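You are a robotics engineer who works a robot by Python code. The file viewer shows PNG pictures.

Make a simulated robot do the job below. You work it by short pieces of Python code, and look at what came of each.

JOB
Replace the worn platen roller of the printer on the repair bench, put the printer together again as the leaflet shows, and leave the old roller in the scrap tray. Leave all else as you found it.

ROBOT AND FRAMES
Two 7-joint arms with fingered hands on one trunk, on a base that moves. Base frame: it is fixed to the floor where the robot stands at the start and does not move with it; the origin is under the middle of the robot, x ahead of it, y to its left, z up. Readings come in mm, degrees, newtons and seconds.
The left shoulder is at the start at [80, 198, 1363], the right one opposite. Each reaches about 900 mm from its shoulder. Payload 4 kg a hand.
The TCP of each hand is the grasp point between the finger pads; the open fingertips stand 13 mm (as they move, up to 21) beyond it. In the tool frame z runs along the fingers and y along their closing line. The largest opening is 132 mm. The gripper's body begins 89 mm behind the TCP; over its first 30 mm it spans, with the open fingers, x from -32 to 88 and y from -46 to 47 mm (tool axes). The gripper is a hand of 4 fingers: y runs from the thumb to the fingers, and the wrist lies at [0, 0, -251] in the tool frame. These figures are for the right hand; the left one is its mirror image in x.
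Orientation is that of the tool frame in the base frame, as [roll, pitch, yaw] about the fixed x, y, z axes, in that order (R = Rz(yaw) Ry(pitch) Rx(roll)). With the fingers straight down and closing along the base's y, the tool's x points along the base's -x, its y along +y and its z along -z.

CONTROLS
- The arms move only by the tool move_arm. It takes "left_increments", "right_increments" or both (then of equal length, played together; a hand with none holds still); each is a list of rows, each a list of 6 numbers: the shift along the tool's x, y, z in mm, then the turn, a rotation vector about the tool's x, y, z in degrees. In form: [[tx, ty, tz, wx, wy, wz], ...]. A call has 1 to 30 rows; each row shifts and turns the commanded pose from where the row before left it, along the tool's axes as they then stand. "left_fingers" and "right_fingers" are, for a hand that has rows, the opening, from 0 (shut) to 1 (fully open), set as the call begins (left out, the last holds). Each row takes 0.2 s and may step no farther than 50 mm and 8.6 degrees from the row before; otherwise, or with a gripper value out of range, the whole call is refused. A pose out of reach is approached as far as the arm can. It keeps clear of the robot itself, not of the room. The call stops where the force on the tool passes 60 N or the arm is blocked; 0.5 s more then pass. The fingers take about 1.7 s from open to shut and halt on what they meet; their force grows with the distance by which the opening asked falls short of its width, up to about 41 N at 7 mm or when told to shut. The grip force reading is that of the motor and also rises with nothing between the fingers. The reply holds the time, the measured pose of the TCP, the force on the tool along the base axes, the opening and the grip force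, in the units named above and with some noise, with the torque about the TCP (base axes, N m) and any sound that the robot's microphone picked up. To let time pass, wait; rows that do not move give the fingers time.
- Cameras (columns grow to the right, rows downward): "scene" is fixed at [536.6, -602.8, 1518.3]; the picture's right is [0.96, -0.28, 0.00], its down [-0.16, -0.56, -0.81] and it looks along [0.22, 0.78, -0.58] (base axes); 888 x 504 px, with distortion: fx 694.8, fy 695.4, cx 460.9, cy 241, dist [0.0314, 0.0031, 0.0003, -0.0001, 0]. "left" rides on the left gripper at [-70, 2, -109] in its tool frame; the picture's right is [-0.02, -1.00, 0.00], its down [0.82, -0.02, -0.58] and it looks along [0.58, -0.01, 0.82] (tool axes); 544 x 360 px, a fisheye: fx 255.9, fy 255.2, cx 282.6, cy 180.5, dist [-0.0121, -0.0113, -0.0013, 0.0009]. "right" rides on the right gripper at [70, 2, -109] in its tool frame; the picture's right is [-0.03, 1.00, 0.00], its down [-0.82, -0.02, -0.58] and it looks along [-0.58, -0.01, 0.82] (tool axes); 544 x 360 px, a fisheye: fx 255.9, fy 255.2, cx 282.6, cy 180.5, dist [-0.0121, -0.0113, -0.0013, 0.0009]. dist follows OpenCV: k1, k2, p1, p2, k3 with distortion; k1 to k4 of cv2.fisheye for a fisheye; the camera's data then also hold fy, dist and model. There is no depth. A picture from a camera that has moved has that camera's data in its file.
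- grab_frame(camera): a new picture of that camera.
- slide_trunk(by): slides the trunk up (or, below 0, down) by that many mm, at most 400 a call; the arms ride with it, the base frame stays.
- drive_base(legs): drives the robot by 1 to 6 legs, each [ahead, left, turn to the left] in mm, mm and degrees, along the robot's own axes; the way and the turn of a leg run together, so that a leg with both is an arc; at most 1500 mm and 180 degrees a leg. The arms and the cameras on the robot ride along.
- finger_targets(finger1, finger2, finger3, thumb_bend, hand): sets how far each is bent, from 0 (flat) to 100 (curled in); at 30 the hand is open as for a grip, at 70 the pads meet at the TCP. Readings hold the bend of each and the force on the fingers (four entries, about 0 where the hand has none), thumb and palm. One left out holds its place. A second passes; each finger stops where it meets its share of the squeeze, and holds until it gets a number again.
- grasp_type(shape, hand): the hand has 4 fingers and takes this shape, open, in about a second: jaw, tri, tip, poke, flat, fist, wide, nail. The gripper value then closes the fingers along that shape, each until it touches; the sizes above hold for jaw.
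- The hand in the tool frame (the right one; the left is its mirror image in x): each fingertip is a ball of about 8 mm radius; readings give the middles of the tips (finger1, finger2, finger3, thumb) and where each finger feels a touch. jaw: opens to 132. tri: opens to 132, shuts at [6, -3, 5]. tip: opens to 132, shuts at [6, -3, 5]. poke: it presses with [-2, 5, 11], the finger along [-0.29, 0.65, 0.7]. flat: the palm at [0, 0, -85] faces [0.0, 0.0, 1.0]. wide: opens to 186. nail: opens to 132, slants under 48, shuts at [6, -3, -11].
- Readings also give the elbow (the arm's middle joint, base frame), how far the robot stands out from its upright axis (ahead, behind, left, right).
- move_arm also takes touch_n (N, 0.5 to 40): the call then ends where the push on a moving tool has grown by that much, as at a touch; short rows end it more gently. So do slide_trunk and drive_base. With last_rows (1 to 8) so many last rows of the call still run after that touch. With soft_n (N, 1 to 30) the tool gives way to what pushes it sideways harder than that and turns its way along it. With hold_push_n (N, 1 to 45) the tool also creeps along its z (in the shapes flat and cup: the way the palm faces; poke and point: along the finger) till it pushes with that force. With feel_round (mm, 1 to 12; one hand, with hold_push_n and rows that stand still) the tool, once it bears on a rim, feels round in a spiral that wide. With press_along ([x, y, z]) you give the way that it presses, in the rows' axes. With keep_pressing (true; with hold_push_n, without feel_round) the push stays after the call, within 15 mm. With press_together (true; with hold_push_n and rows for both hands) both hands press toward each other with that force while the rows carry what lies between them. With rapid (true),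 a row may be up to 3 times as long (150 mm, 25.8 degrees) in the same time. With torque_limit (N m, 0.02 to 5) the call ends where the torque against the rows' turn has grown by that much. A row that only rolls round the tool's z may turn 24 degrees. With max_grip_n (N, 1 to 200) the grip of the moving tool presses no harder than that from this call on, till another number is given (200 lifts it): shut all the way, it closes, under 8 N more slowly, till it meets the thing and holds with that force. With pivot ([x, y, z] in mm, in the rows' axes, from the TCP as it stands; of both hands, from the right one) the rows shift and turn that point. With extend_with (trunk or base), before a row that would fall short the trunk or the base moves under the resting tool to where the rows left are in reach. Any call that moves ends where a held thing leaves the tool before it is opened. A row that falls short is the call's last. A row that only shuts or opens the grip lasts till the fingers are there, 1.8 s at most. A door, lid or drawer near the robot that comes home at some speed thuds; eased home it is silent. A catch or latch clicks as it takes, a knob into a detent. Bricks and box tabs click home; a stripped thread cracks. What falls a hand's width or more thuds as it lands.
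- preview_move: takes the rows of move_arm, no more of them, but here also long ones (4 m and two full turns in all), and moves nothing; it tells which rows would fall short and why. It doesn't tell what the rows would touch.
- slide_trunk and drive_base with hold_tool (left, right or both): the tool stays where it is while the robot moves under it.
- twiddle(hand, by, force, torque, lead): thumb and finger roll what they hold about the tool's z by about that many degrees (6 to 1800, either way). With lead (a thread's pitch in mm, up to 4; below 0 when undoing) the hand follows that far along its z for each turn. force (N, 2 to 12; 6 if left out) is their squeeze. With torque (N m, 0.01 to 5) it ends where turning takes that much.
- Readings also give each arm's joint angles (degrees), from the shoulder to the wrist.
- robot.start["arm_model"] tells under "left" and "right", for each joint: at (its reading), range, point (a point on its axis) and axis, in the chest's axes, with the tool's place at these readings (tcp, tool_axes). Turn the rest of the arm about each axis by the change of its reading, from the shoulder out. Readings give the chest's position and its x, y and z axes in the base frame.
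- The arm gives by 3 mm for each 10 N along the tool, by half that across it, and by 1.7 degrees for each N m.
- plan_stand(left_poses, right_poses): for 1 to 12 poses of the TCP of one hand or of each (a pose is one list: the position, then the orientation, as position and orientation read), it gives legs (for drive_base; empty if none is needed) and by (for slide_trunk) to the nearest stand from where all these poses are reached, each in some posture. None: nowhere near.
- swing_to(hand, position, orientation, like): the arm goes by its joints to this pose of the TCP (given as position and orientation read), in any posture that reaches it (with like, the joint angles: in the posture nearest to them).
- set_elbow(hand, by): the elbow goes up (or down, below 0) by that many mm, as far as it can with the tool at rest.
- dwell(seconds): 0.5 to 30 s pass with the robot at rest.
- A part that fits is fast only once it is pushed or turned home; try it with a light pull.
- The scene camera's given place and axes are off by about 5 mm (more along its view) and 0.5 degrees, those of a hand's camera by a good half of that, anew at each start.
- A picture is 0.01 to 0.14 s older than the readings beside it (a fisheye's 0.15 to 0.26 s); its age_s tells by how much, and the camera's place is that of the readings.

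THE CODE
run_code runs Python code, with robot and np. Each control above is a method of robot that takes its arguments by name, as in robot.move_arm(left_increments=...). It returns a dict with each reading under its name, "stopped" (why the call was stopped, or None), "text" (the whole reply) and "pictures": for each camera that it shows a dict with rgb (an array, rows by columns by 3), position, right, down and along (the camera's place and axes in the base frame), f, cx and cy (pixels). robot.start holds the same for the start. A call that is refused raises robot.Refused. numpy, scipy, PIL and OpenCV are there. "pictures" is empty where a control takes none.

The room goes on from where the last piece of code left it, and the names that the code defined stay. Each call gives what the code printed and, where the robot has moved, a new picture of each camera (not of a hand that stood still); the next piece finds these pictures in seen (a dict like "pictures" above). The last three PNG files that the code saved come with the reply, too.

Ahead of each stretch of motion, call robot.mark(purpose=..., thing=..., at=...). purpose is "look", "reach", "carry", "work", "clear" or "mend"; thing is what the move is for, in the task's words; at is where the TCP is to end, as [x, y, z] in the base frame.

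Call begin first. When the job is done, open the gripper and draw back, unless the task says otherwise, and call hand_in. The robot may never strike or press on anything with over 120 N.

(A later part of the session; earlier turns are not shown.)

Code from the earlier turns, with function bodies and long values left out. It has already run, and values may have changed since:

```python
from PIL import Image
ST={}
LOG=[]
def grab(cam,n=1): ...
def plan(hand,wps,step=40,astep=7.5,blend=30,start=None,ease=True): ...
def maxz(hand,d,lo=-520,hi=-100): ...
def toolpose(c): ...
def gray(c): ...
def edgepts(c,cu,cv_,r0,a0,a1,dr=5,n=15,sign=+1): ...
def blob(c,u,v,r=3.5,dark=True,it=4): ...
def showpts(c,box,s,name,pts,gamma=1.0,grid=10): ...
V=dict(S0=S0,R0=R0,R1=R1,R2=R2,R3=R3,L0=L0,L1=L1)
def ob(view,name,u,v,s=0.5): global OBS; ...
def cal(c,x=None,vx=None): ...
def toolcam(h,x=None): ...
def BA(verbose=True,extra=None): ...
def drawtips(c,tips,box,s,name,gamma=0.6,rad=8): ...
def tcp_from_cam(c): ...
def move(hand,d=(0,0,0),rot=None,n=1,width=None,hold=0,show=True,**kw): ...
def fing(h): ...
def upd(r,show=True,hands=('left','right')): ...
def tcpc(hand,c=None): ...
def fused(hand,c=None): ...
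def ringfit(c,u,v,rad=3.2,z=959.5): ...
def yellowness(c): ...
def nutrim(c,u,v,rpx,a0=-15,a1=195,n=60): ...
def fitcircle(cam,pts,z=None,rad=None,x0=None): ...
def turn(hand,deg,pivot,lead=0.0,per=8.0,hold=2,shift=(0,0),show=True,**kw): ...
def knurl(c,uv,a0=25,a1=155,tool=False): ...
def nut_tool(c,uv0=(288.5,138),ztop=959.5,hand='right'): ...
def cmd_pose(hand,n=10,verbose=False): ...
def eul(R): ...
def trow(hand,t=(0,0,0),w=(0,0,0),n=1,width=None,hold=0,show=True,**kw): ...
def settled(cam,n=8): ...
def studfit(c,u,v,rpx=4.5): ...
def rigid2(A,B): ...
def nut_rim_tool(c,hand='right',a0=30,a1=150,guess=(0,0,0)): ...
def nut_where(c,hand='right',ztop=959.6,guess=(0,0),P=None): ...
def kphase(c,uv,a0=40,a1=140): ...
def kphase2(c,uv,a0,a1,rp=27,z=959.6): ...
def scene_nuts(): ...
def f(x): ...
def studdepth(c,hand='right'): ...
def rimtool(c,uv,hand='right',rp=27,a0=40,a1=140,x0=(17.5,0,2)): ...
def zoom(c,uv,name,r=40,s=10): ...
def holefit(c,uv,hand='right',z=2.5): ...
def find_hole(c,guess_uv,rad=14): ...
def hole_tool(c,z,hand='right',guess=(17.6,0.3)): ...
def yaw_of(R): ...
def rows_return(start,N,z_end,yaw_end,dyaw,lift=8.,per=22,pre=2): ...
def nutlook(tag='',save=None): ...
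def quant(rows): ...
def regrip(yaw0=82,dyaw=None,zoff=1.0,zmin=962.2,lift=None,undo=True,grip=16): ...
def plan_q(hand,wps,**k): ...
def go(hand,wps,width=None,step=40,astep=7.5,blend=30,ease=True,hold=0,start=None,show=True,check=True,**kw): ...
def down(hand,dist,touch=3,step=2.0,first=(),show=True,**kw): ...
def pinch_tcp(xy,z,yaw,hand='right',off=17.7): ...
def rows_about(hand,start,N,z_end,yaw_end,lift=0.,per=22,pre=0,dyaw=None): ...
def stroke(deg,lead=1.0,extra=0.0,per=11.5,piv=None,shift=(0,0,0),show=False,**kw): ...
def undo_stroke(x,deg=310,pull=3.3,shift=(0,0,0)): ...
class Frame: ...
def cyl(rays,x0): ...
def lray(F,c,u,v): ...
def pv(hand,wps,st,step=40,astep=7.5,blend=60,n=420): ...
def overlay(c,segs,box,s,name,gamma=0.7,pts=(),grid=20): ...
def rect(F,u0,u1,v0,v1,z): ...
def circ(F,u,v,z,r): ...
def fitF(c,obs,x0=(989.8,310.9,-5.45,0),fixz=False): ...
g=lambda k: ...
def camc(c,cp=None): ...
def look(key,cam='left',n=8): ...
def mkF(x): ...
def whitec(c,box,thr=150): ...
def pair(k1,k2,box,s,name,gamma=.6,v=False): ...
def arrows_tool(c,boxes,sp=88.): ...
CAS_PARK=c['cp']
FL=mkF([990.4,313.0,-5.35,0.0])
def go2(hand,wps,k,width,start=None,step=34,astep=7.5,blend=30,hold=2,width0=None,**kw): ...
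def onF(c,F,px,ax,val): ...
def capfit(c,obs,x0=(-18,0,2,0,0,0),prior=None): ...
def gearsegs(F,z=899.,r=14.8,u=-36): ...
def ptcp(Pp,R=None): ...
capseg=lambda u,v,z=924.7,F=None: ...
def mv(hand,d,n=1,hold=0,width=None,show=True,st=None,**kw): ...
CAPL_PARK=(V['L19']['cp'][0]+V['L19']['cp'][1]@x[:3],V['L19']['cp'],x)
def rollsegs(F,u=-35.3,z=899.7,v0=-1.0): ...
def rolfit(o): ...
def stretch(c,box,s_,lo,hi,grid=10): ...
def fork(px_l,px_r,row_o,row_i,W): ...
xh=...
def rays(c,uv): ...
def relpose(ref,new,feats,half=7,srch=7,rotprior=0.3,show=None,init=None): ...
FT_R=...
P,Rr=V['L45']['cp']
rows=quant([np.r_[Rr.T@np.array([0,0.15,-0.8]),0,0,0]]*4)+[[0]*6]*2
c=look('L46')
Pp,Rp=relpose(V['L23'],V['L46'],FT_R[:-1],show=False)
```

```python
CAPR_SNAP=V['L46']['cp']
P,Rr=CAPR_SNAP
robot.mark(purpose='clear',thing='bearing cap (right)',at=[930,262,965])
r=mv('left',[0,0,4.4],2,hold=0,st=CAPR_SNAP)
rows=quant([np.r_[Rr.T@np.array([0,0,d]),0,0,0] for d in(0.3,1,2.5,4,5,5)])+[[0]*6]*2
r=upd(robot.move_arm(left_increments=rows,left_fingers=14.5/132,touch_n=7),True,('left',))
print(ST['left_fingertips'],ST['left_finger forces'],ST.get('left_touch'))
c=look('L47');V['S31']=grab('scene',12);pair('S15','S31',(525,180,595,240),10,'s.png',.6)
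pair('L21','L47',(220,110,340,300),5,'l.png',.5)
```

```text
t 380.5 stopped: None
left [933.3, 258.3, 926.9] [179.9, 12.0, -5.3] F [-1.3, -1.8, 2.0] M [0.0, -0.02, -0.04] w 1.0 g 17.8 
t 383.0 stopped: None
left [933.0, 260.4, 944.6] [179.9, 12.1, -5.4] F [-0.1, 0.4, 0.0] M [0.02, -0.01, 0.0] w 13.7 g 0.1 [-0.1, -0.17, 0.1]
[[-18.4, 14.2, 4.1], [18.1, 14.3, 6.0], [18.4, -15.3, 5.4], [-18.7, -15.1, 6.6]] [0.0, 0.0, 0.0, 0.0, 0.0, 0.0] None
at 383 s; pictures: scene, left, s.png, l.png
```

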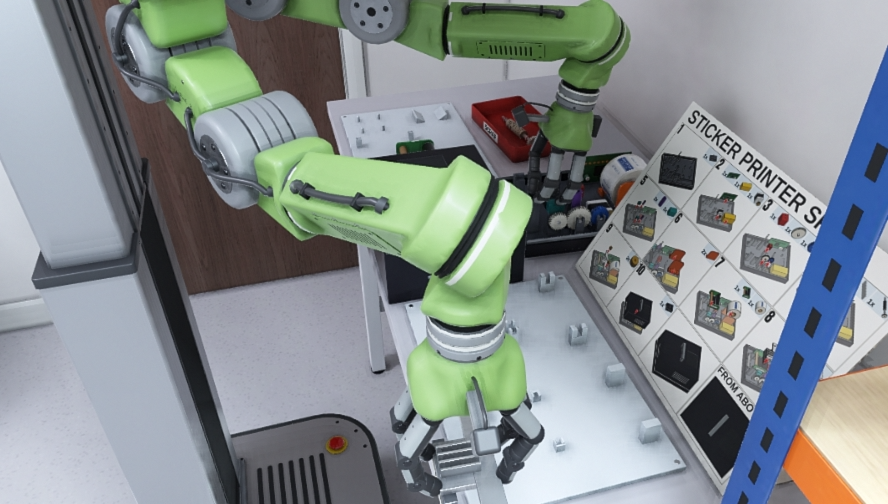

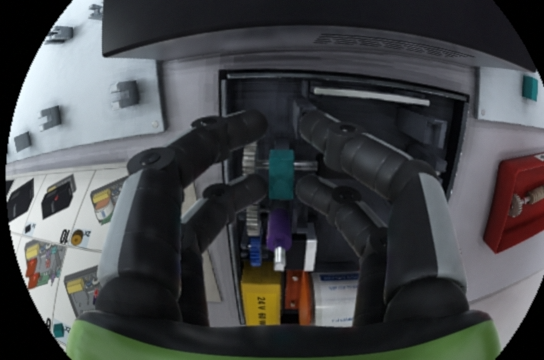

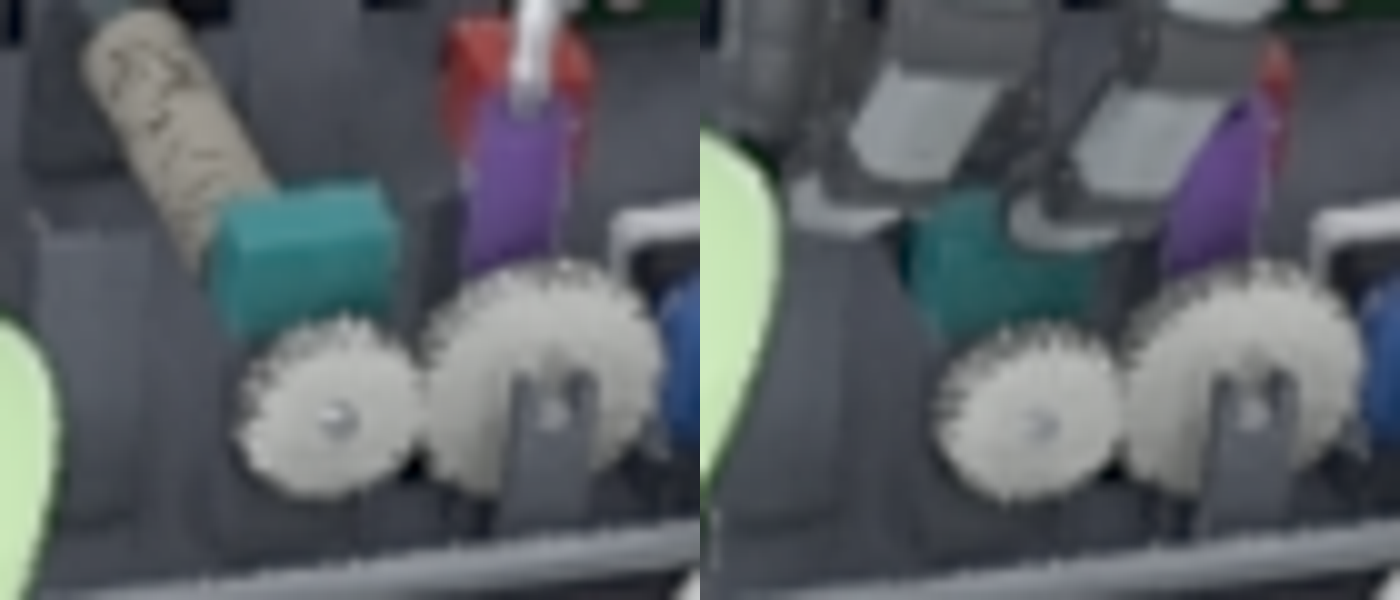

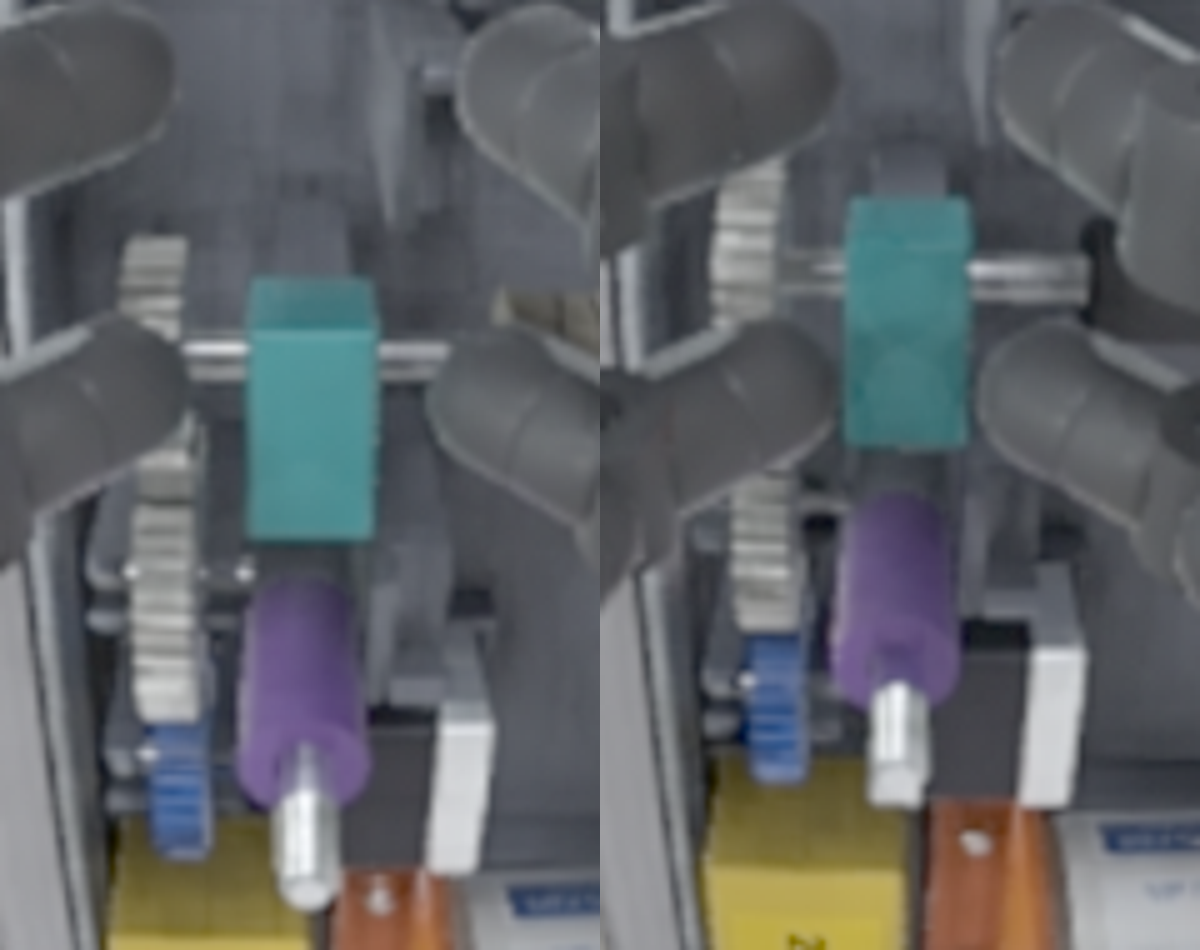

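```python
st_=V['L47']['cp'];Rr=st_[1]
CLp=CAPL_PARK[0].copy();CLp[2]=875.2
G=ptcp(CLp-[-0.4,0.8,3.2],Rr);print(G)
robot.mark(purpose='reach',thing='bearing cap (left)',at=G.round().tolist())
wps=[(st_[0]+[0,8,28],Rr,18),((922,450,972),Rr,50),(G+[0,0,55],Rr,30),(G,Rr)]
rows,poses=plan('left',wps,34,7.5,30,st_,True);print([p[0].round().tolist() for p in poses])
r=go('left',wps,step=34,start=st_,hold=2,width=28)
c=look('L48');V['S32']=grab('scene',12);print(c['cp'][0],ST['left_finger forces'])
Image.fromarray(stretch(V['L48'],(245,145,320,230),11,5,150)).save('l.png')
pair('S15','S32',(505,150,615,245),6.5,'s.png',.6)
```

```text
[864.3 545.7 880.6]
[[933.0, 262.0, 956.0], [932.0, 279.0, 971.0], [930.0, 310.0, 972.0], [928.0, 341.0, 972.0], [927.0, 371.0, 972.0], [925.0, 402.0, 972.0], [921.0, 432.0, 970.0], [912.0, 461.0, 965.0], [899.0, 488.0, 957.0], [884.0, 513.0, 948.0], [870.0, 536.0, 935.0], [864.0, 546.0, 907.0], [864.0, 546.0, 888.0], [864.0, 546.0, 881.0]]
t 386.3 stopped: None
left [864.0, 545.0, 882.5] [179.9, 12.1, -5.4] F [-0.4, 1.1, 0.0] M [0.01, 0.0, 0.01] w 27.0 g 0.0 [-0.11, -0.04, -0.55]
[864.4 545.8 880.6] [0.0, 0.0, 0.0, 0.1, 0.0, 0.1]
at 386 s; pictures: scene, left, l.png, s.png
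```

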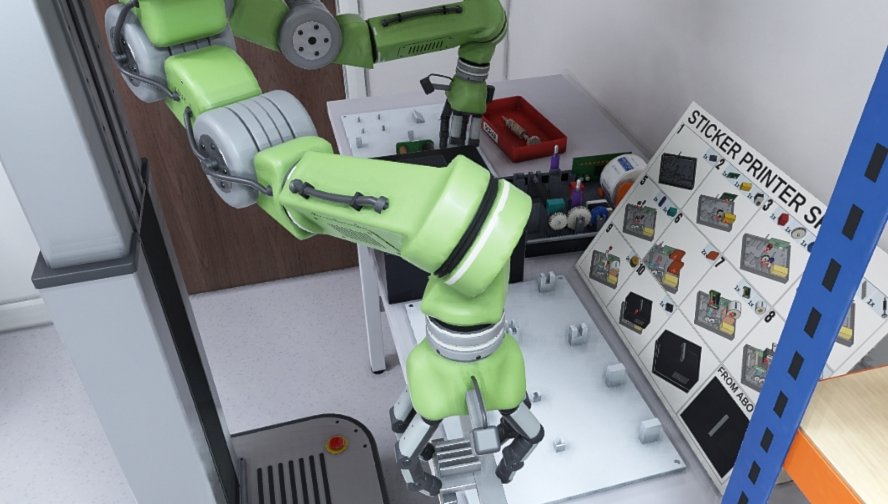

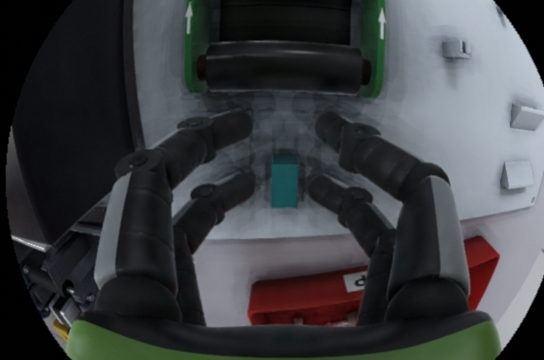

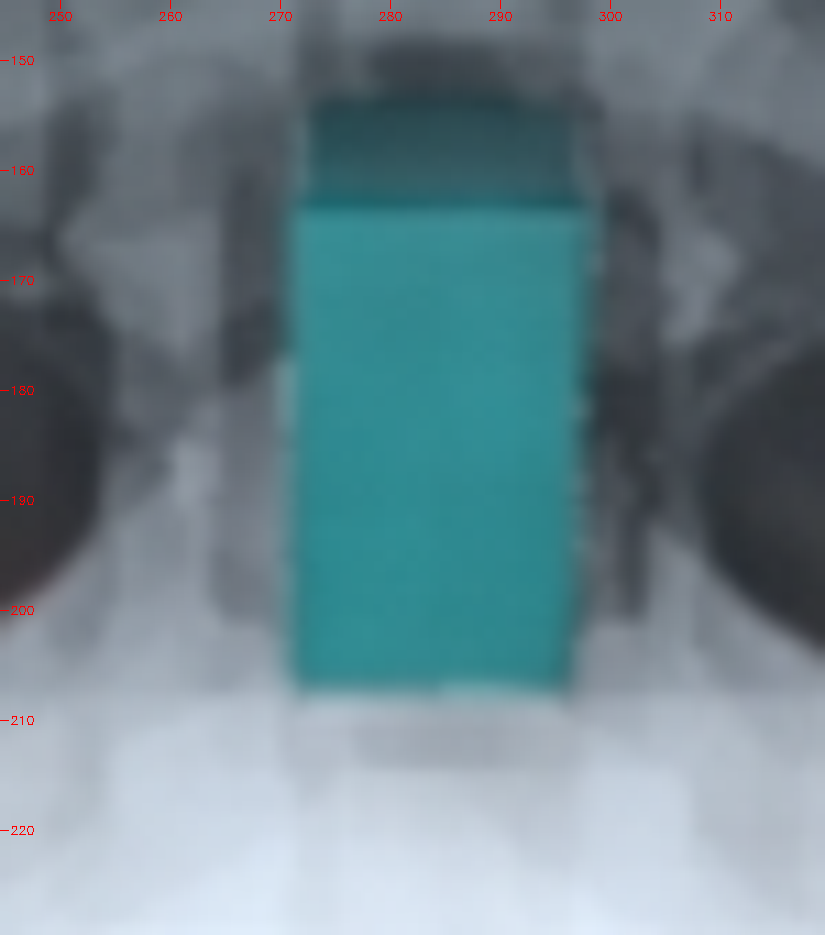

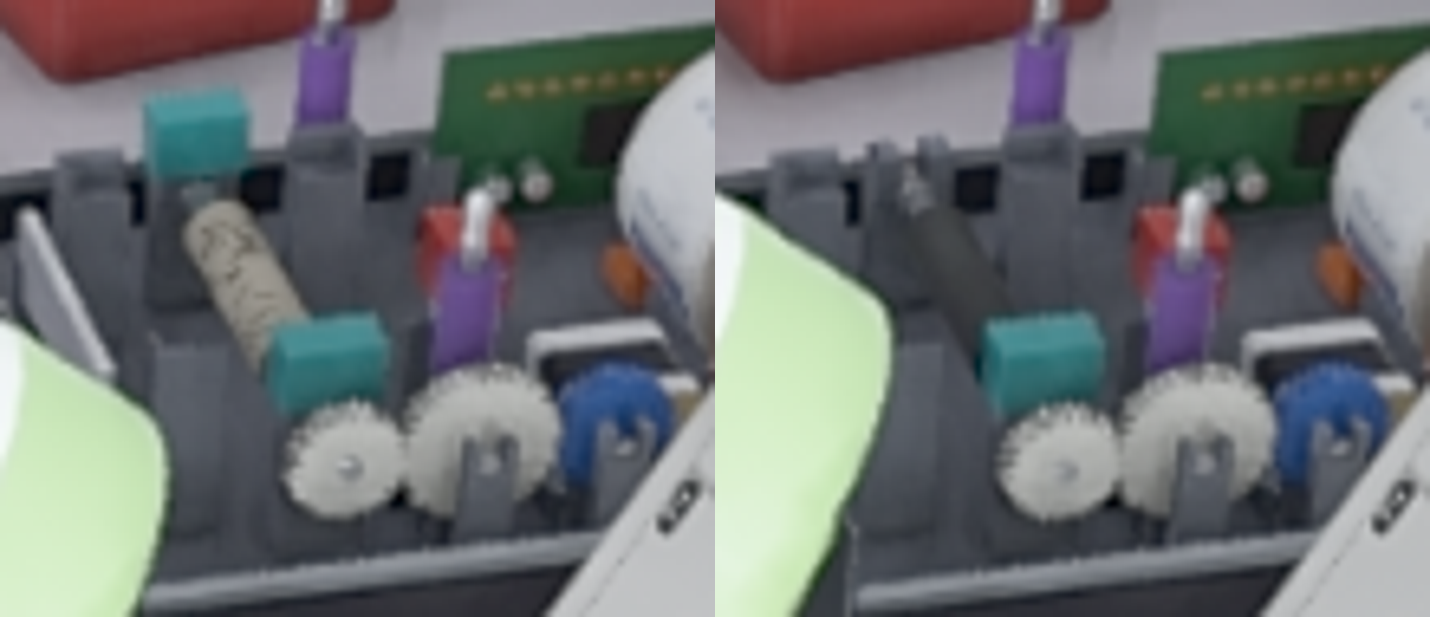

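```python
x,res=capfit(V['L48'],[((-1,1,1),(270.8,163.4)),((-1,-1,1),(298.2,163.7)),((1,1,1),(270.9,207.2)),((1,-1,1),(296.3,207.3)),((-1,1,0),(272.4,153.4)),((-1,-1,0),(296.8,153.6))],x0=(18,0,0,0,12,0),prior=[0,0,0,3,3,0]);print(x.round(1),res.round(1))
d=x[:3]-np.array([17.8,-0.2,1.2]);print(d)
r=upd(robot.move_arm(left_increments=quant([np.r_[d*np.array([0.7,0.7,0.8]),0,0,0]])),False)
r=upd(robot.move_arm(left_increments=[[0]*6]*6,left_fingers=0.0,max_grip_n=18),True,('left',))
print(ST['left_fingertips'],ST['left_finger forces'],ST.get('left_touch'))
c=look('L49')
Image.fromarray(stretch(V['L49'],(245,145,320,230),11,5,150)).save('l.png')
```

```text
[16.1 -1.5  4.2  0.  12.  -0.4] [ 0.4  0.  -0.1  0.2  0.3  0.  -0.1  0.3  0.  -0.4 -0.6 -0.2 -0.  -0.   0.   0.1  0.1 -0. ]
[-1.7 -1.3  3. ]
t 389.1 stopped: None
left [862.5, 547.6, 879.9] [179.9, 12.1, -5.3] F [-0.9, -0.3, 0.4] M [0.0, 0.02, 0.01] w 1.0 g 18.0 [0.06, 0.05, 0.08]
[[-18.1, 5.6, 4.6], [17.6, 11.1, 5.2], [18.6, -12.8, 4.8], [-18.8, -4.3, 3.9]] [0.1, 17.1, 17.1, 0.0, 0.1, 0.1] [None, [17.9, 7.5, 4.7], [17.7, -8.5, 5.5], None]
at 389 s; pictures: scene, left, l.png
```

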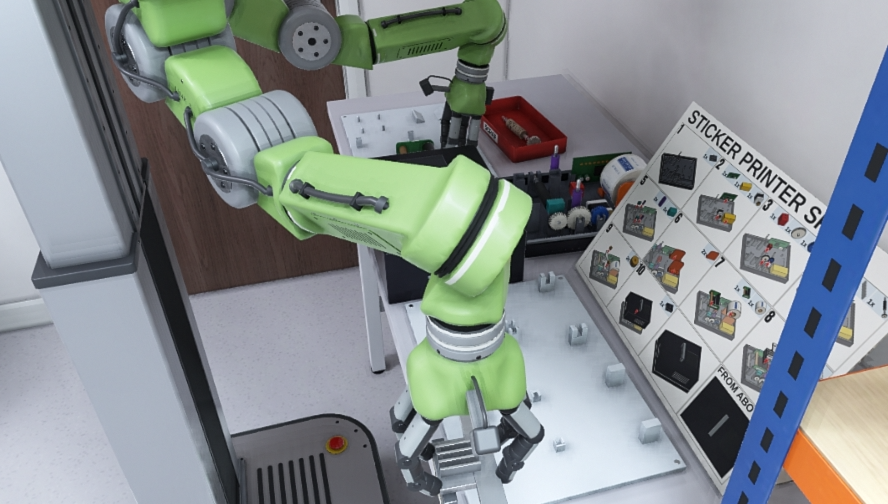

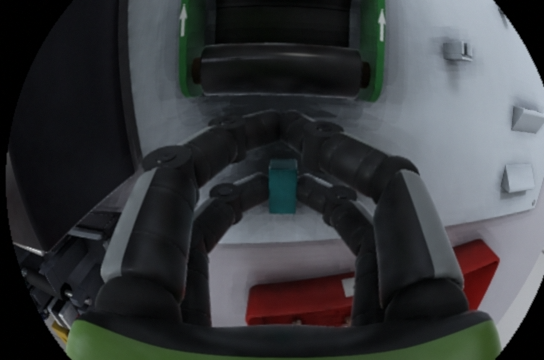

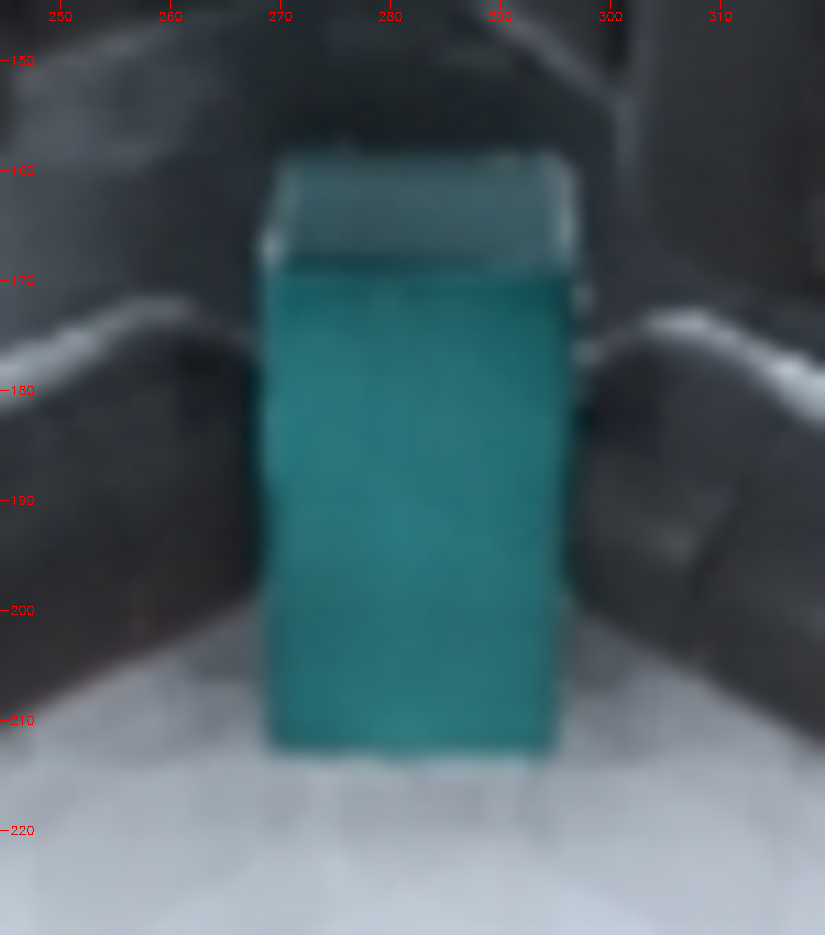

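```python
xl,res=capfit(V['L49'],[((-1,1,1),(268.2,168.7)),((-1,-1,1),(296.5,169.2)),((1,1,1),(268.7,212.8)),((1,-1,1),(295.2,213)),((-1,1,0),(270,158.3)),((-1,-1,0),(295.4,158.8))],x0=(18,0,0,0,12,0),prior=[0,0,0,0.1,1,0]);print(xl.round(1),res.round(1),xh.round(1))
st_=V['L49']['cp'];Rr=V['L44']['cp'][1]
Tg=V['L44']['cp'][0]+FL.R@np.array([0,116.3,0])+Rr@(xh[:3]-xl[:3]);print(Tg)
robot.mark(purpose='carry',thing='bearing cap (left)',at=Tg.round().tolist())
wps=[(st_[0]+[3,-3,60],Rr,30),((925,450,972),Rr,40),(Tg+[0,3,42],Rr,22),(Tg+[0,0,11.5],Rr)]
r=go('left',wps,step=32,start=st_,hold=3)
c=look('L50');V['S33']=grab('scene',12);print(c['cp'][0],ST['left_finger forces'])
Image.fromarray(np.hstack([stretch(V[k],(235,130,330,290),7,5,150) for k in('L42','L50')])).save('l.png')
```

```text
[17.2 -0.5  0.6  0.7 12.3 -0.9] [ 0.5  0.2 -0.4  0.1  0.5  0.3 -0.6  0.4  0.6 -0.4 -0.6 -0.6 -0.  -0.   0.   0.1  0.3 -0. ] [17.4 -0.4  0.2  0.6 12.4 -0.8]
[944.  374.1 928.7]
t 392.0 stopped: None
left [944.7, 374.5, 940.4] [180.0, 12.1, -5.3] F [-0.4, -0.1, -0.2] M [0.0, 0.01, 0.0] w 1.0 g 18.4 [0.24, 0.53, -0.06]
[943.8 374.1 940.3] [0.0, 17.1, 17.1, 0.0, 0.0, 0.1]
at 392 s; pictures: scene, left, l.png
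```

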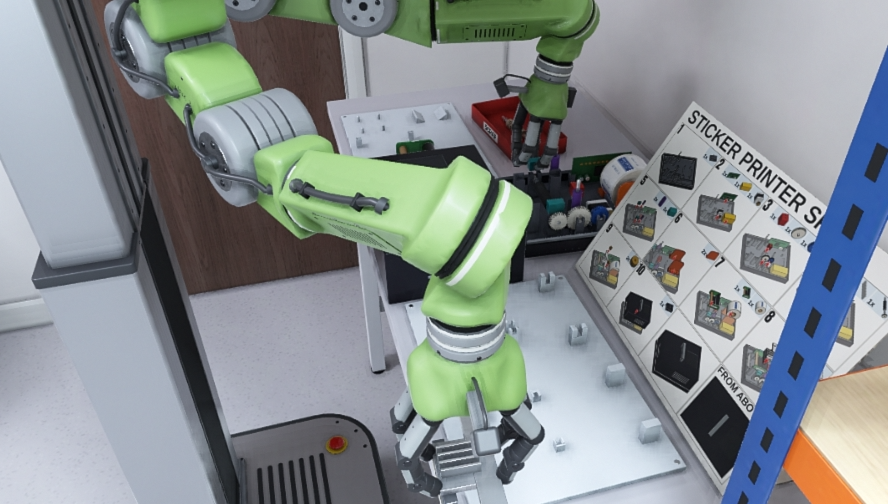

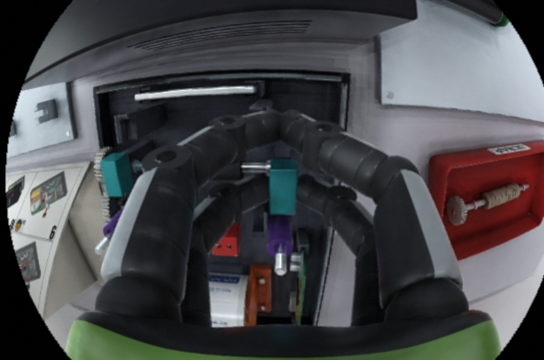

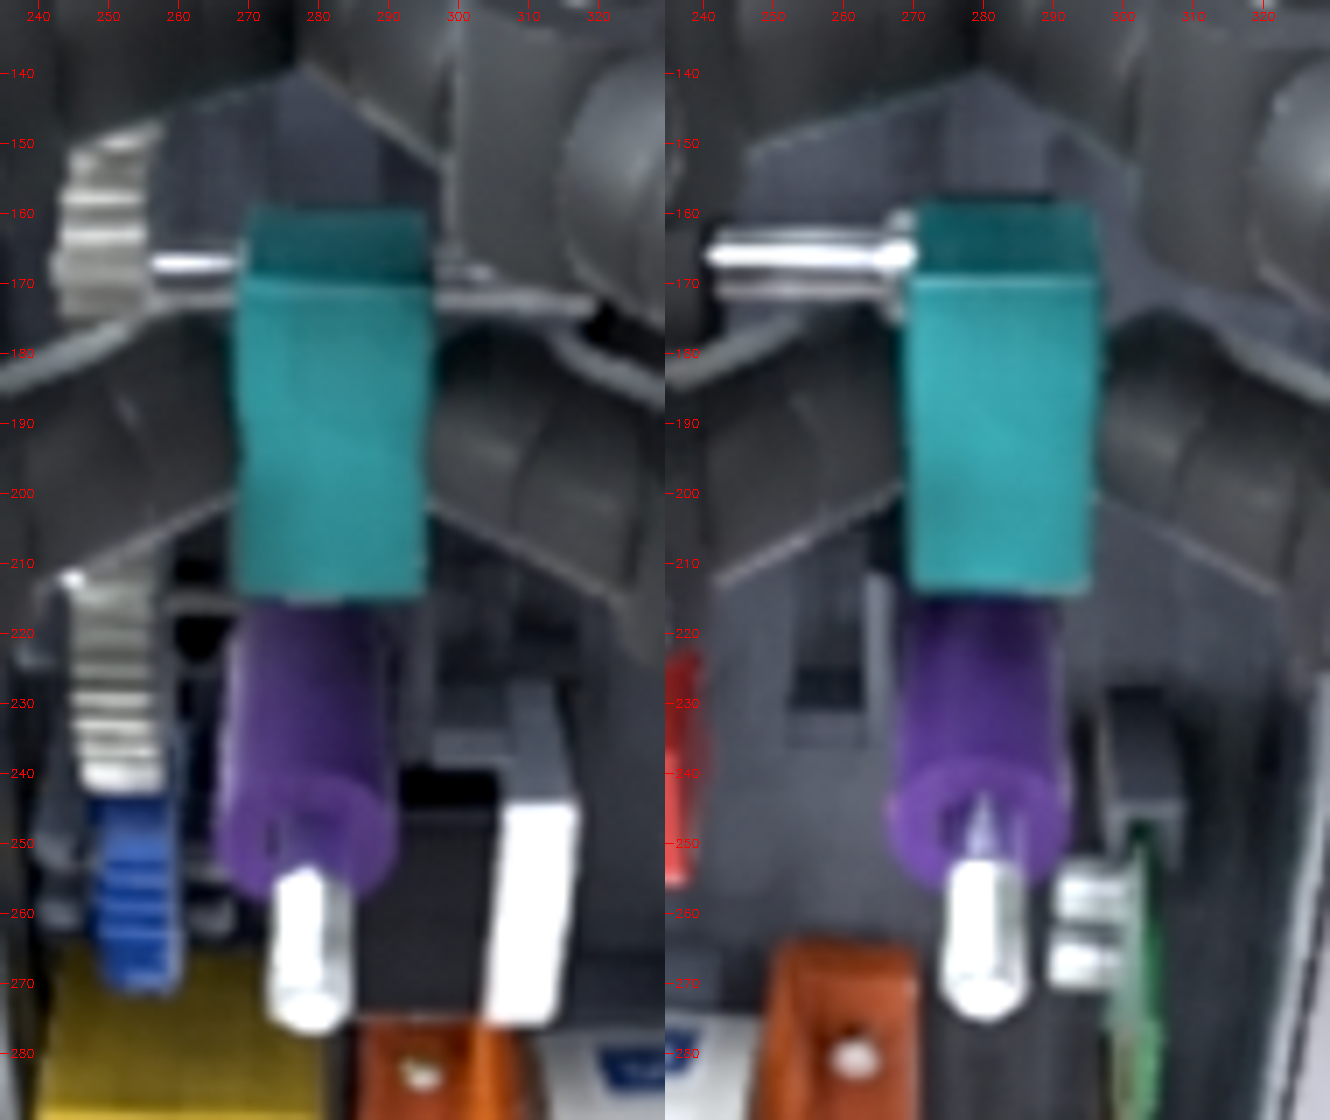

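```python
P,Rr=V['L50']['cp']
rows=quant([np.r_[Rr.T@np.array(d),0,0,0] for d in [(0,-0.4,-3),(0,-0.3,-3),(0,0,-2.5),(0,0,-2),(0,0,-1.5)]])
r=upd(robot.move_arm(left_increments=rows+[[0]*6],touch_n=6),True,('left',))
if not r['stopped'] and ST['left_wrist_force'][2]<2.5:
    robot.mark(purpose='work',thing='bearing cap (left)',at=[944,373,926])
    rows=quant([np.r_[Rr.T@np.array([0,0,-0.9]),0,0,0]]*7)+[[0]*6]*2
    r=upd(robot.move_arm(left_increments=rows,touch_n=14),True,('left',))
print(ST['left_fingertips'],ST['left_finger forces'],ST.get('left_touch'))
c=look('L51');print(c['cp'][0])
Image.fromarray(np.hstack([stretch(V[k],(235,130,330,310),6,5,150) for k in('L46','L51')])).save('l.png')
```

```text
t 393.4 stopped: None
left [944.2, 375.3, 928.9] [179.9, 12.1, -5.3] F [-1.1, 0.8, 0.6] M [-0.03, -0.01, -0.02] w 1.0 g 17.7 
t 395.7 stopped: stopped in row 9 (left hand): the force on the tool changed by as much as was asked; the commanded pose now lies on the row's line, as far along as the tool got
left [944.6, 373.4, 927.0] [180.0, 12.1, -5.3] F [-4.8, 0.6, 2.1] M [0.0, 0.01, -0.01] w 1.2 g 18.2 [-4.97, 2.86, 11.72]
  > heard: snap
[[-18.1, 5.6, 4.6], [17.6, 11.1, 5.2], [18.6, -12.8, 4.8], [-18.5, -4.3, 4.5]] [0.1, 17.8, 17.9, 0.0, 0.0, 0.0] [None, [18.4, 5.7, 5.8], [18.0, -8.0, 4.9], None]
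[945.2 373.6 925.8]
at 396 s; pictures: scene, left, l.png
```

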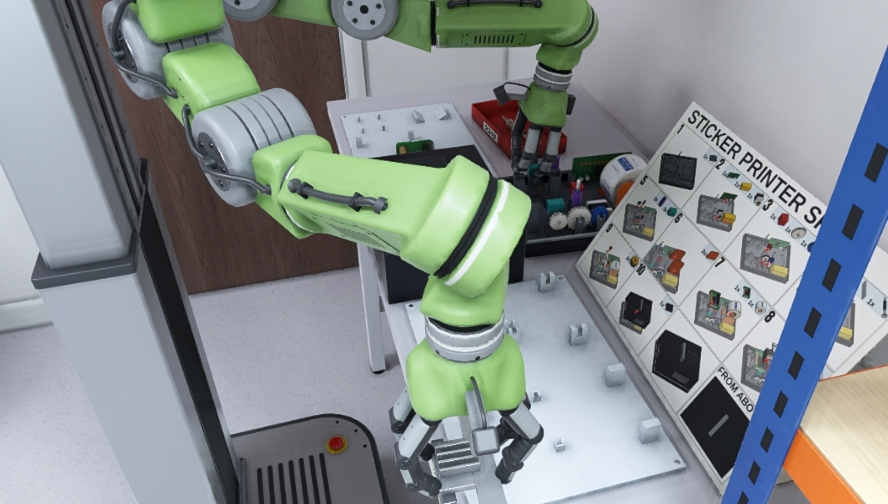

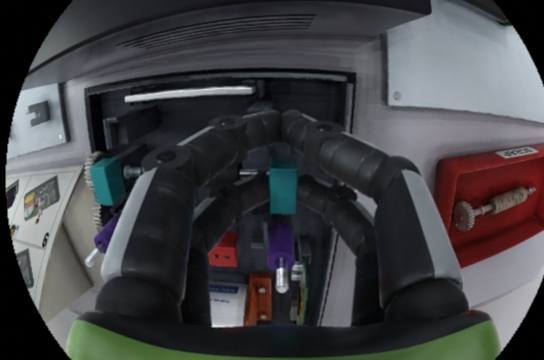

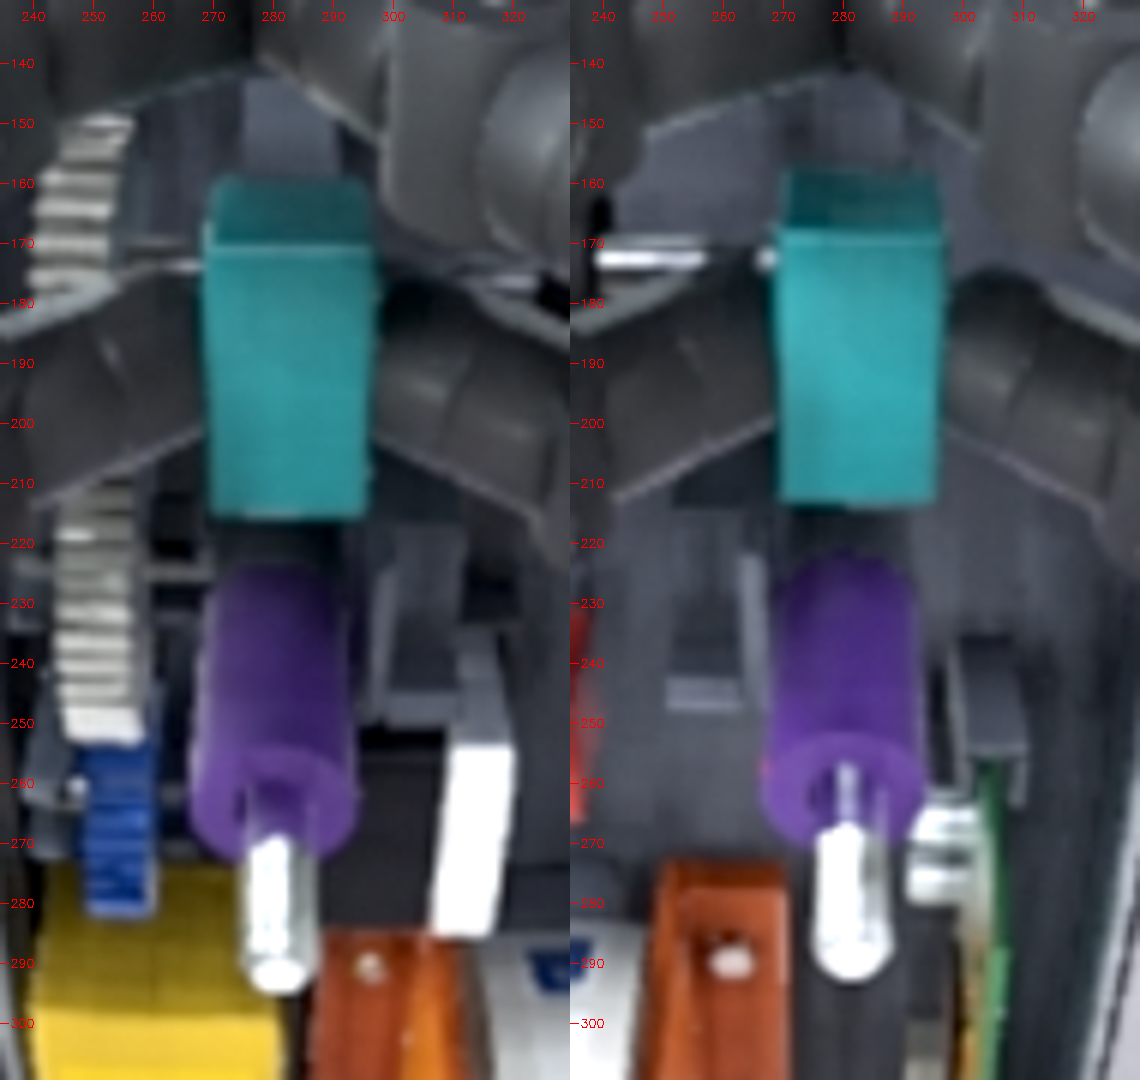

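```python
P,Rr=V['L51']['cp']
robot.mark(purpose='clear',thing='bearing cap (left)',at=[940,380,960])
rows=quant([np.r_[Rr.T@np.array(d),0,0,0] for d in [(-1.0,0,1.0),(0,0,1.0),(0,0,4),(0,0,9)]])
r=upd(robot.move_arm(left_increments=rows,left_fingers=17/132),True,('left',))
st_=cmd_pose('left',8);Pc,Rc_=CAS_PARK
G=Pc+Rc_@np.array([-0.3,-0.4,-0.7])
robot.mark(purpose='reach',thing='ribbon cassette',at=G.round().tolist())
wps=[(st_[0]+[-3,8,35],st_[1],20),((900,530,980),Rc_,60),(G+[0,0,65],Rc_,30),(G,Rc_)]
rows,poses=plan('left',wps,34,7.5,30,st_,True);print([p[0].round().tolist() for p in poses])
r=go('left',wps,step=34,start=st_,hold=3,width=110)
c=look('L52');V['S34']=grab('scene',12);print(c['cp'][0],ST['left_finger forces'])
print('L52',arrows_tool(V['L52'],[(185,147,206,188),(356,150,377,190)]))
pair('S15','S34',(505,150,615,245),6.5,'s.png',.6)
```

```text
t 397.0 stopped: None
left [945.1, 374.4, 941.3] [180.0, 12.0, -5.3] F [-0.2, -0.3, 0.3] M [-0.01, -0.02, 0.05] w 17.3 g 0.0 
[[943.0, 376.0, 953.0], [939.0, 389.0, 973.0], [931.0, 418.0, 977.0], [923.0, 448.0, 978.0], [914.0, 478.0, 979.0], [900.0, 506.0, 978.0], [878.0, 528.0, 974.0], [850.0, 540.0, 968.0], [821.0, 546.0, 961.0], [795.0, 551.0, 945.0], [790.0, 552.0, 915.0], [790.0, 552.0, 896.0], [790.0, 552.0, 888.0]]
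t 399.8 stopped: stopped in row 10 (left hand): the arm was blocked (arm near the robot's body); the commanded pose is now the measured one
left [837.1, 541.6, 964.2] [179.9, -0.1, -5.3] F [-0.6, -0.2, -0.4] M [0.01, 0.01, -0.01] w 109.4 g 0.0 
  > stops so far: 1
[836.2 542.2 965. ] [0.0, 0.0, 0.0, 0.0, 0.1, 0.0]
code93:5: RuntimeWarning: invalid value encountered in scalar divide
  Y,X=np.mgrid[y0:y1,x0:x1];return (w*X).sum()/w.sum(),(w*Y).sum()/w.sum()
L52 ([[203.8, 155.0], [nan, nan]], array([11.6, 21.4, 14.9]), np.float64(-20.2))
at 400 s; pictures: scene, left, s.png
```

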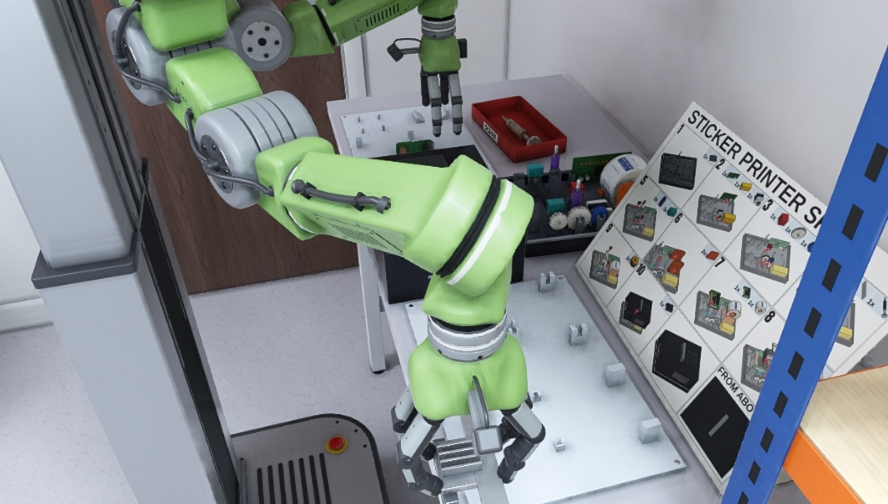

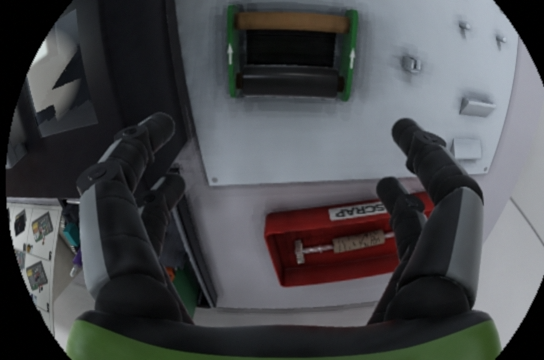

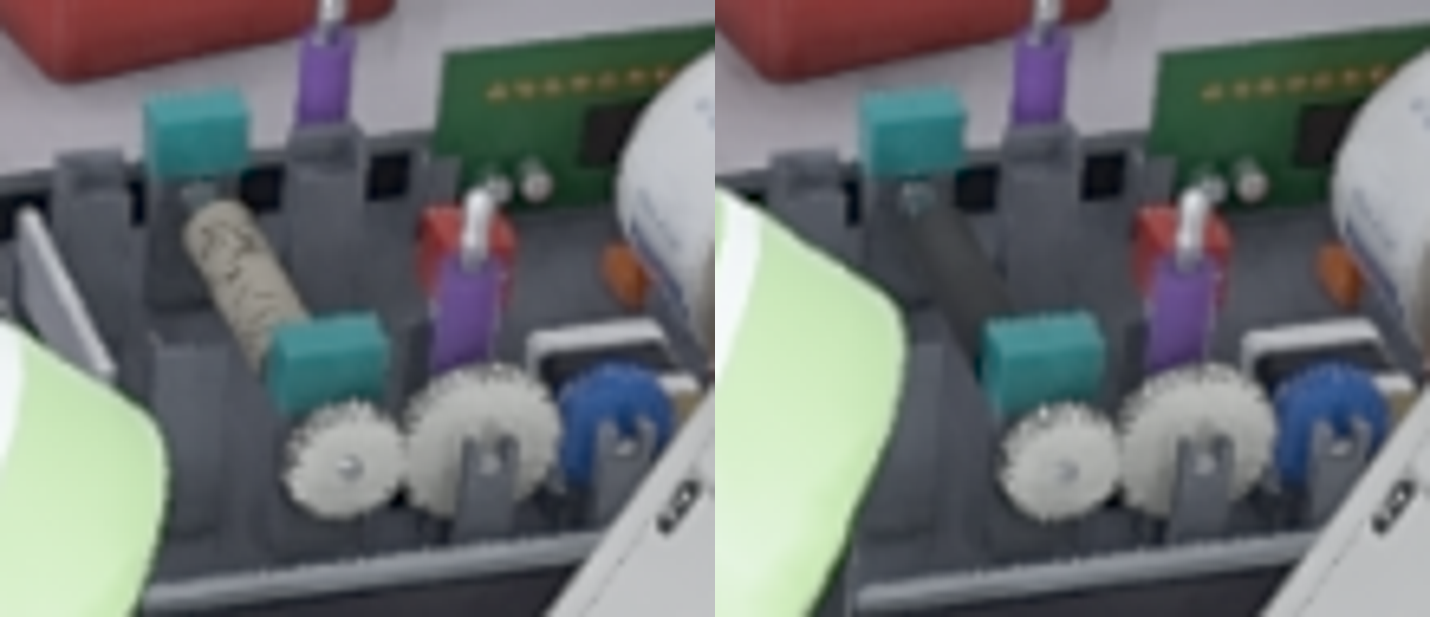

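```python
print(LOG[-1]['text'][:1500])
for L in LOG:
    if L.get('clock') in (288.1,290.6,292.6,296.2,323.1,367.9,386.3,395.7): print(L['clock'],L['left_position'],L['left_joint angles'],L['left_elbow'],L['chest position'])
st_=V['L52']['cp']
for wps in ([(G+[4,0,45],Rc_,25),(G,Rc_)],[(G+[20,0,28],Rc_,15),(G,Rc_)]):
    print(pv('left',wps,st_,step=25,blend=25))
```

```text
clock: 399.8
left_position: [837.1, 541.6, 964.2]
left_orientation: [179.9, -0.1, -5.3]
left_wrist_force: [-0.6, -0.2, -0.4]
left_moment: [0.01, 0.01, -0.01]
left_width: 109.4
left_grip_force: 0.0
left_shape: tip
left_bend: [37.0, 37.0, 37.0, 37.0]
left_finger forces: [0.0, 0.0, 0.0, 0.0, 0.1, 0.0]
left_fingertips: [[-18.1, 62.7, 5.1], [18.3, 62.7, 5.0], [17.8, -62.8, 5.1], [-19.9, -63.2, 6.2]]
left_joint angles: [7.2, -33.7, 76.9, 64.6, 51.9, -137.0, -50.7]
left_elbow: [534.1, 504.0, 1158.5]
right_position: [652.2, -230.5, 1007.1]
right_orientation: [179.8, 0.1, -95.4]
right_wrist_force: [0.0, -0.1, -1.7]
right_moment: [-0.02, 0.0, -0.01]
right_width: 47.4
right_grip_force: 34.7
right_shape: jaw
right_bend: [56.0, 56.0, 57.0, 56.0]
right_finger forces: [33.3, 32.9, 33.6, 0.0, 32.5, 0.0]
right_fingertips: [[17.5, 32.5, 4.0], [-18.0, 32.0, 4.5], [-18.5, -31.4, 3.7], [17.9, -31.0, 5.0]]
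right_touch: [[18.0, 27.8, 4.2], [-18.2, 26.6, 4.0], [-18.1, -27.0, 4.0], [17.7, -27.1, 5.1]]
right_joint angles: [64.1, -33.0, 91.8, 49.5, 127.1, 138.5, -111.7]
right_elbow: [518.0, 40.5, 1200.9]
left joints allow a turn about the tool's z of: [140.0, -90.0]
trunk travel left (down, up): [-805.0, 35.0]
robot x, y, heading: [406.1, 300.9, 0.2]
stands out: [490.0, 275.0, 317.0, 628.0]
chest position: [410.6, 301.3, 1396.9]
chest axes: [[1.0, 0.0001, -0.0023], [-0.0001, 1.0, 0.0007], [0.0023, -0.0007, 1.0]]
stops so far: 1
stopped in row 10 (left hand): the arm was blocked (arm near the robot's bo
288.1 [789.1, 552.1, 900.4] [9.9, -29.8, 46.2, 84.9, 44.8, -126.6, -60.4] [485.0, 500.0, 1127.5] [408.9, 301.1, 1425.3]
290.6 [790.1, 552.5, 891.2] [9.9, -28.6, 44.3, 83.9, 43.2, -123.9, -62.1] [489.4, 502.6, 1126.0] [408.9, 301.1, 1425.3]
292.6 [789.4, 551.9, 887.6] [9.8, -28.6, 44.1, 83.9, 43.0, -123.5, -62.2] [485.4, 500.9, 1125.1] [408.6, 301.0, 1425.3]
296.2 [978.7, 371.0, 956.5] [-14.6, 13.7, 41.6, 43.9, 42.8, -123.2, -38.0] [678.9, 449.8, 1194.4] [410.1, 299.7, 1424.5]
323.1 [875.7, 602.3, 882.1] [12.4, 0.2, 44.7, 45.3, 41.1, -126.8, -63.3] [629.9, 531.3, 1161.3] [408.8, 301.3, 1424.3]
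367.9 [883.0, 603.2, 880.5] [12.3, 1.6, 44.4, 48.3, 45.8, -134.2, -58.5] [635.0, 532.9, 1138.1] [409.2, 302.5, 1397.5]
386.3 [864.0, 545.0, 882.5] [5.6, -9.0, 57.7, 44.1, 46.1, -132.0, -52.9] [609.0, 513.7, 1148.5] [408.5, 301.4, 1401.6]
395.7 [944.6, 373.4, 927.0] [-14.3, 18.0, 48.3, 23.3, 47.0, -126.9, -35.8] [698.7, 446.8, 1210.6] [408.5, 300.0, 1404.9]
(7, 'every row is in reach | left ')
(6, 'every row is in reach | left ')
at 400 s; pictures: scene
```

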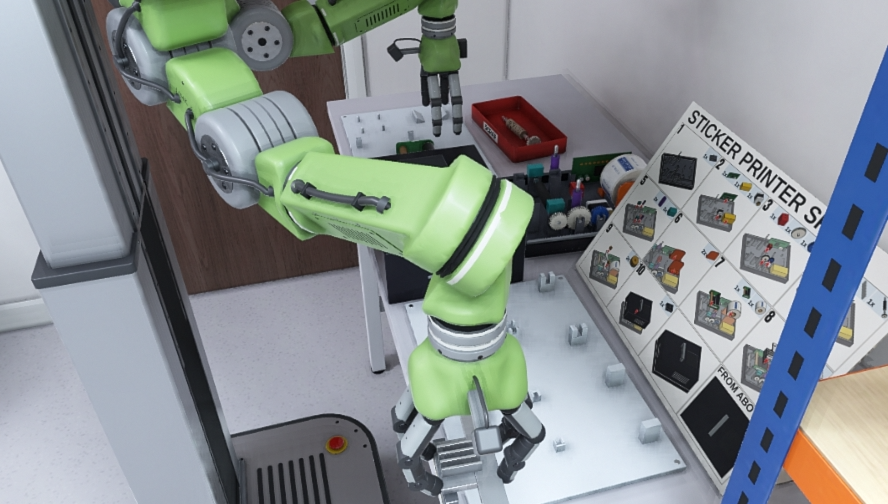

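```python
robot.mark(purpose='mend',thing='ribbon cassette',at=G.round().tolist())
r=upd(robot.slide_trunk(by=30,hold_tool='left'),True)
robot.mark(purpose='reach',thing='ribbon cassette',at=G.round().tolist())
st_=cmd_pose('left',8)
wps=[((818,547,928),Rc_,15),(G+[0,0,24],Rc_,14),(G,Rc_)]
r=go('left',wps,step=18,start=st_,hold=3)
c=look('L53');print(c['cp'][0],ST['left_finger forces'],ST['left_joint angles'],ST['chest position'])
print('L53',arrows_tool(V['L53'],[(185,147,206,188),(356,150,377,190)]))
```

```text
t 401.0 stopped: None
left [836.1, 542.2, 963.6] [179.9, -0.1, -5.3] F [0.1, -0.2, -0.2] M [-0.03, -0.01, 0.01] w 109.4 g 0.0 
right [650.4, -230.1, 1037.1] [179.8, 0.1, -95.4] F [-0.7, 0.4, -1.4] M [0.0, -0.04, -0.01] w 47.4 g 35.1 
  > stops so far: 1
t 403.7 stopped: None
left [788.9, 552.3, 888.0] [-180.0, 0.0, -5.3] F [0.6, -0.4, 0.7] M [0.0, -0.02, 0.01] w 109.4 g 0.0 [0.18, -0.08, 0.14]
  > stops so far: 1
[789.6 552.5 888.4] [0.1, 0.0, 0.1, 0.0, 0.0, 0.0] [10.1, -38.2, 62.4, 70.7, 38.9, -116.3, -66.6] [408.8, 300.6, 1420.1]
L53 ([[196.0, 166.8], [364.8, 171.7]], array([3.9, 0.6, 2.5]), np.float64(-0.6))
at 404 s; pictures: scene, right, left
```

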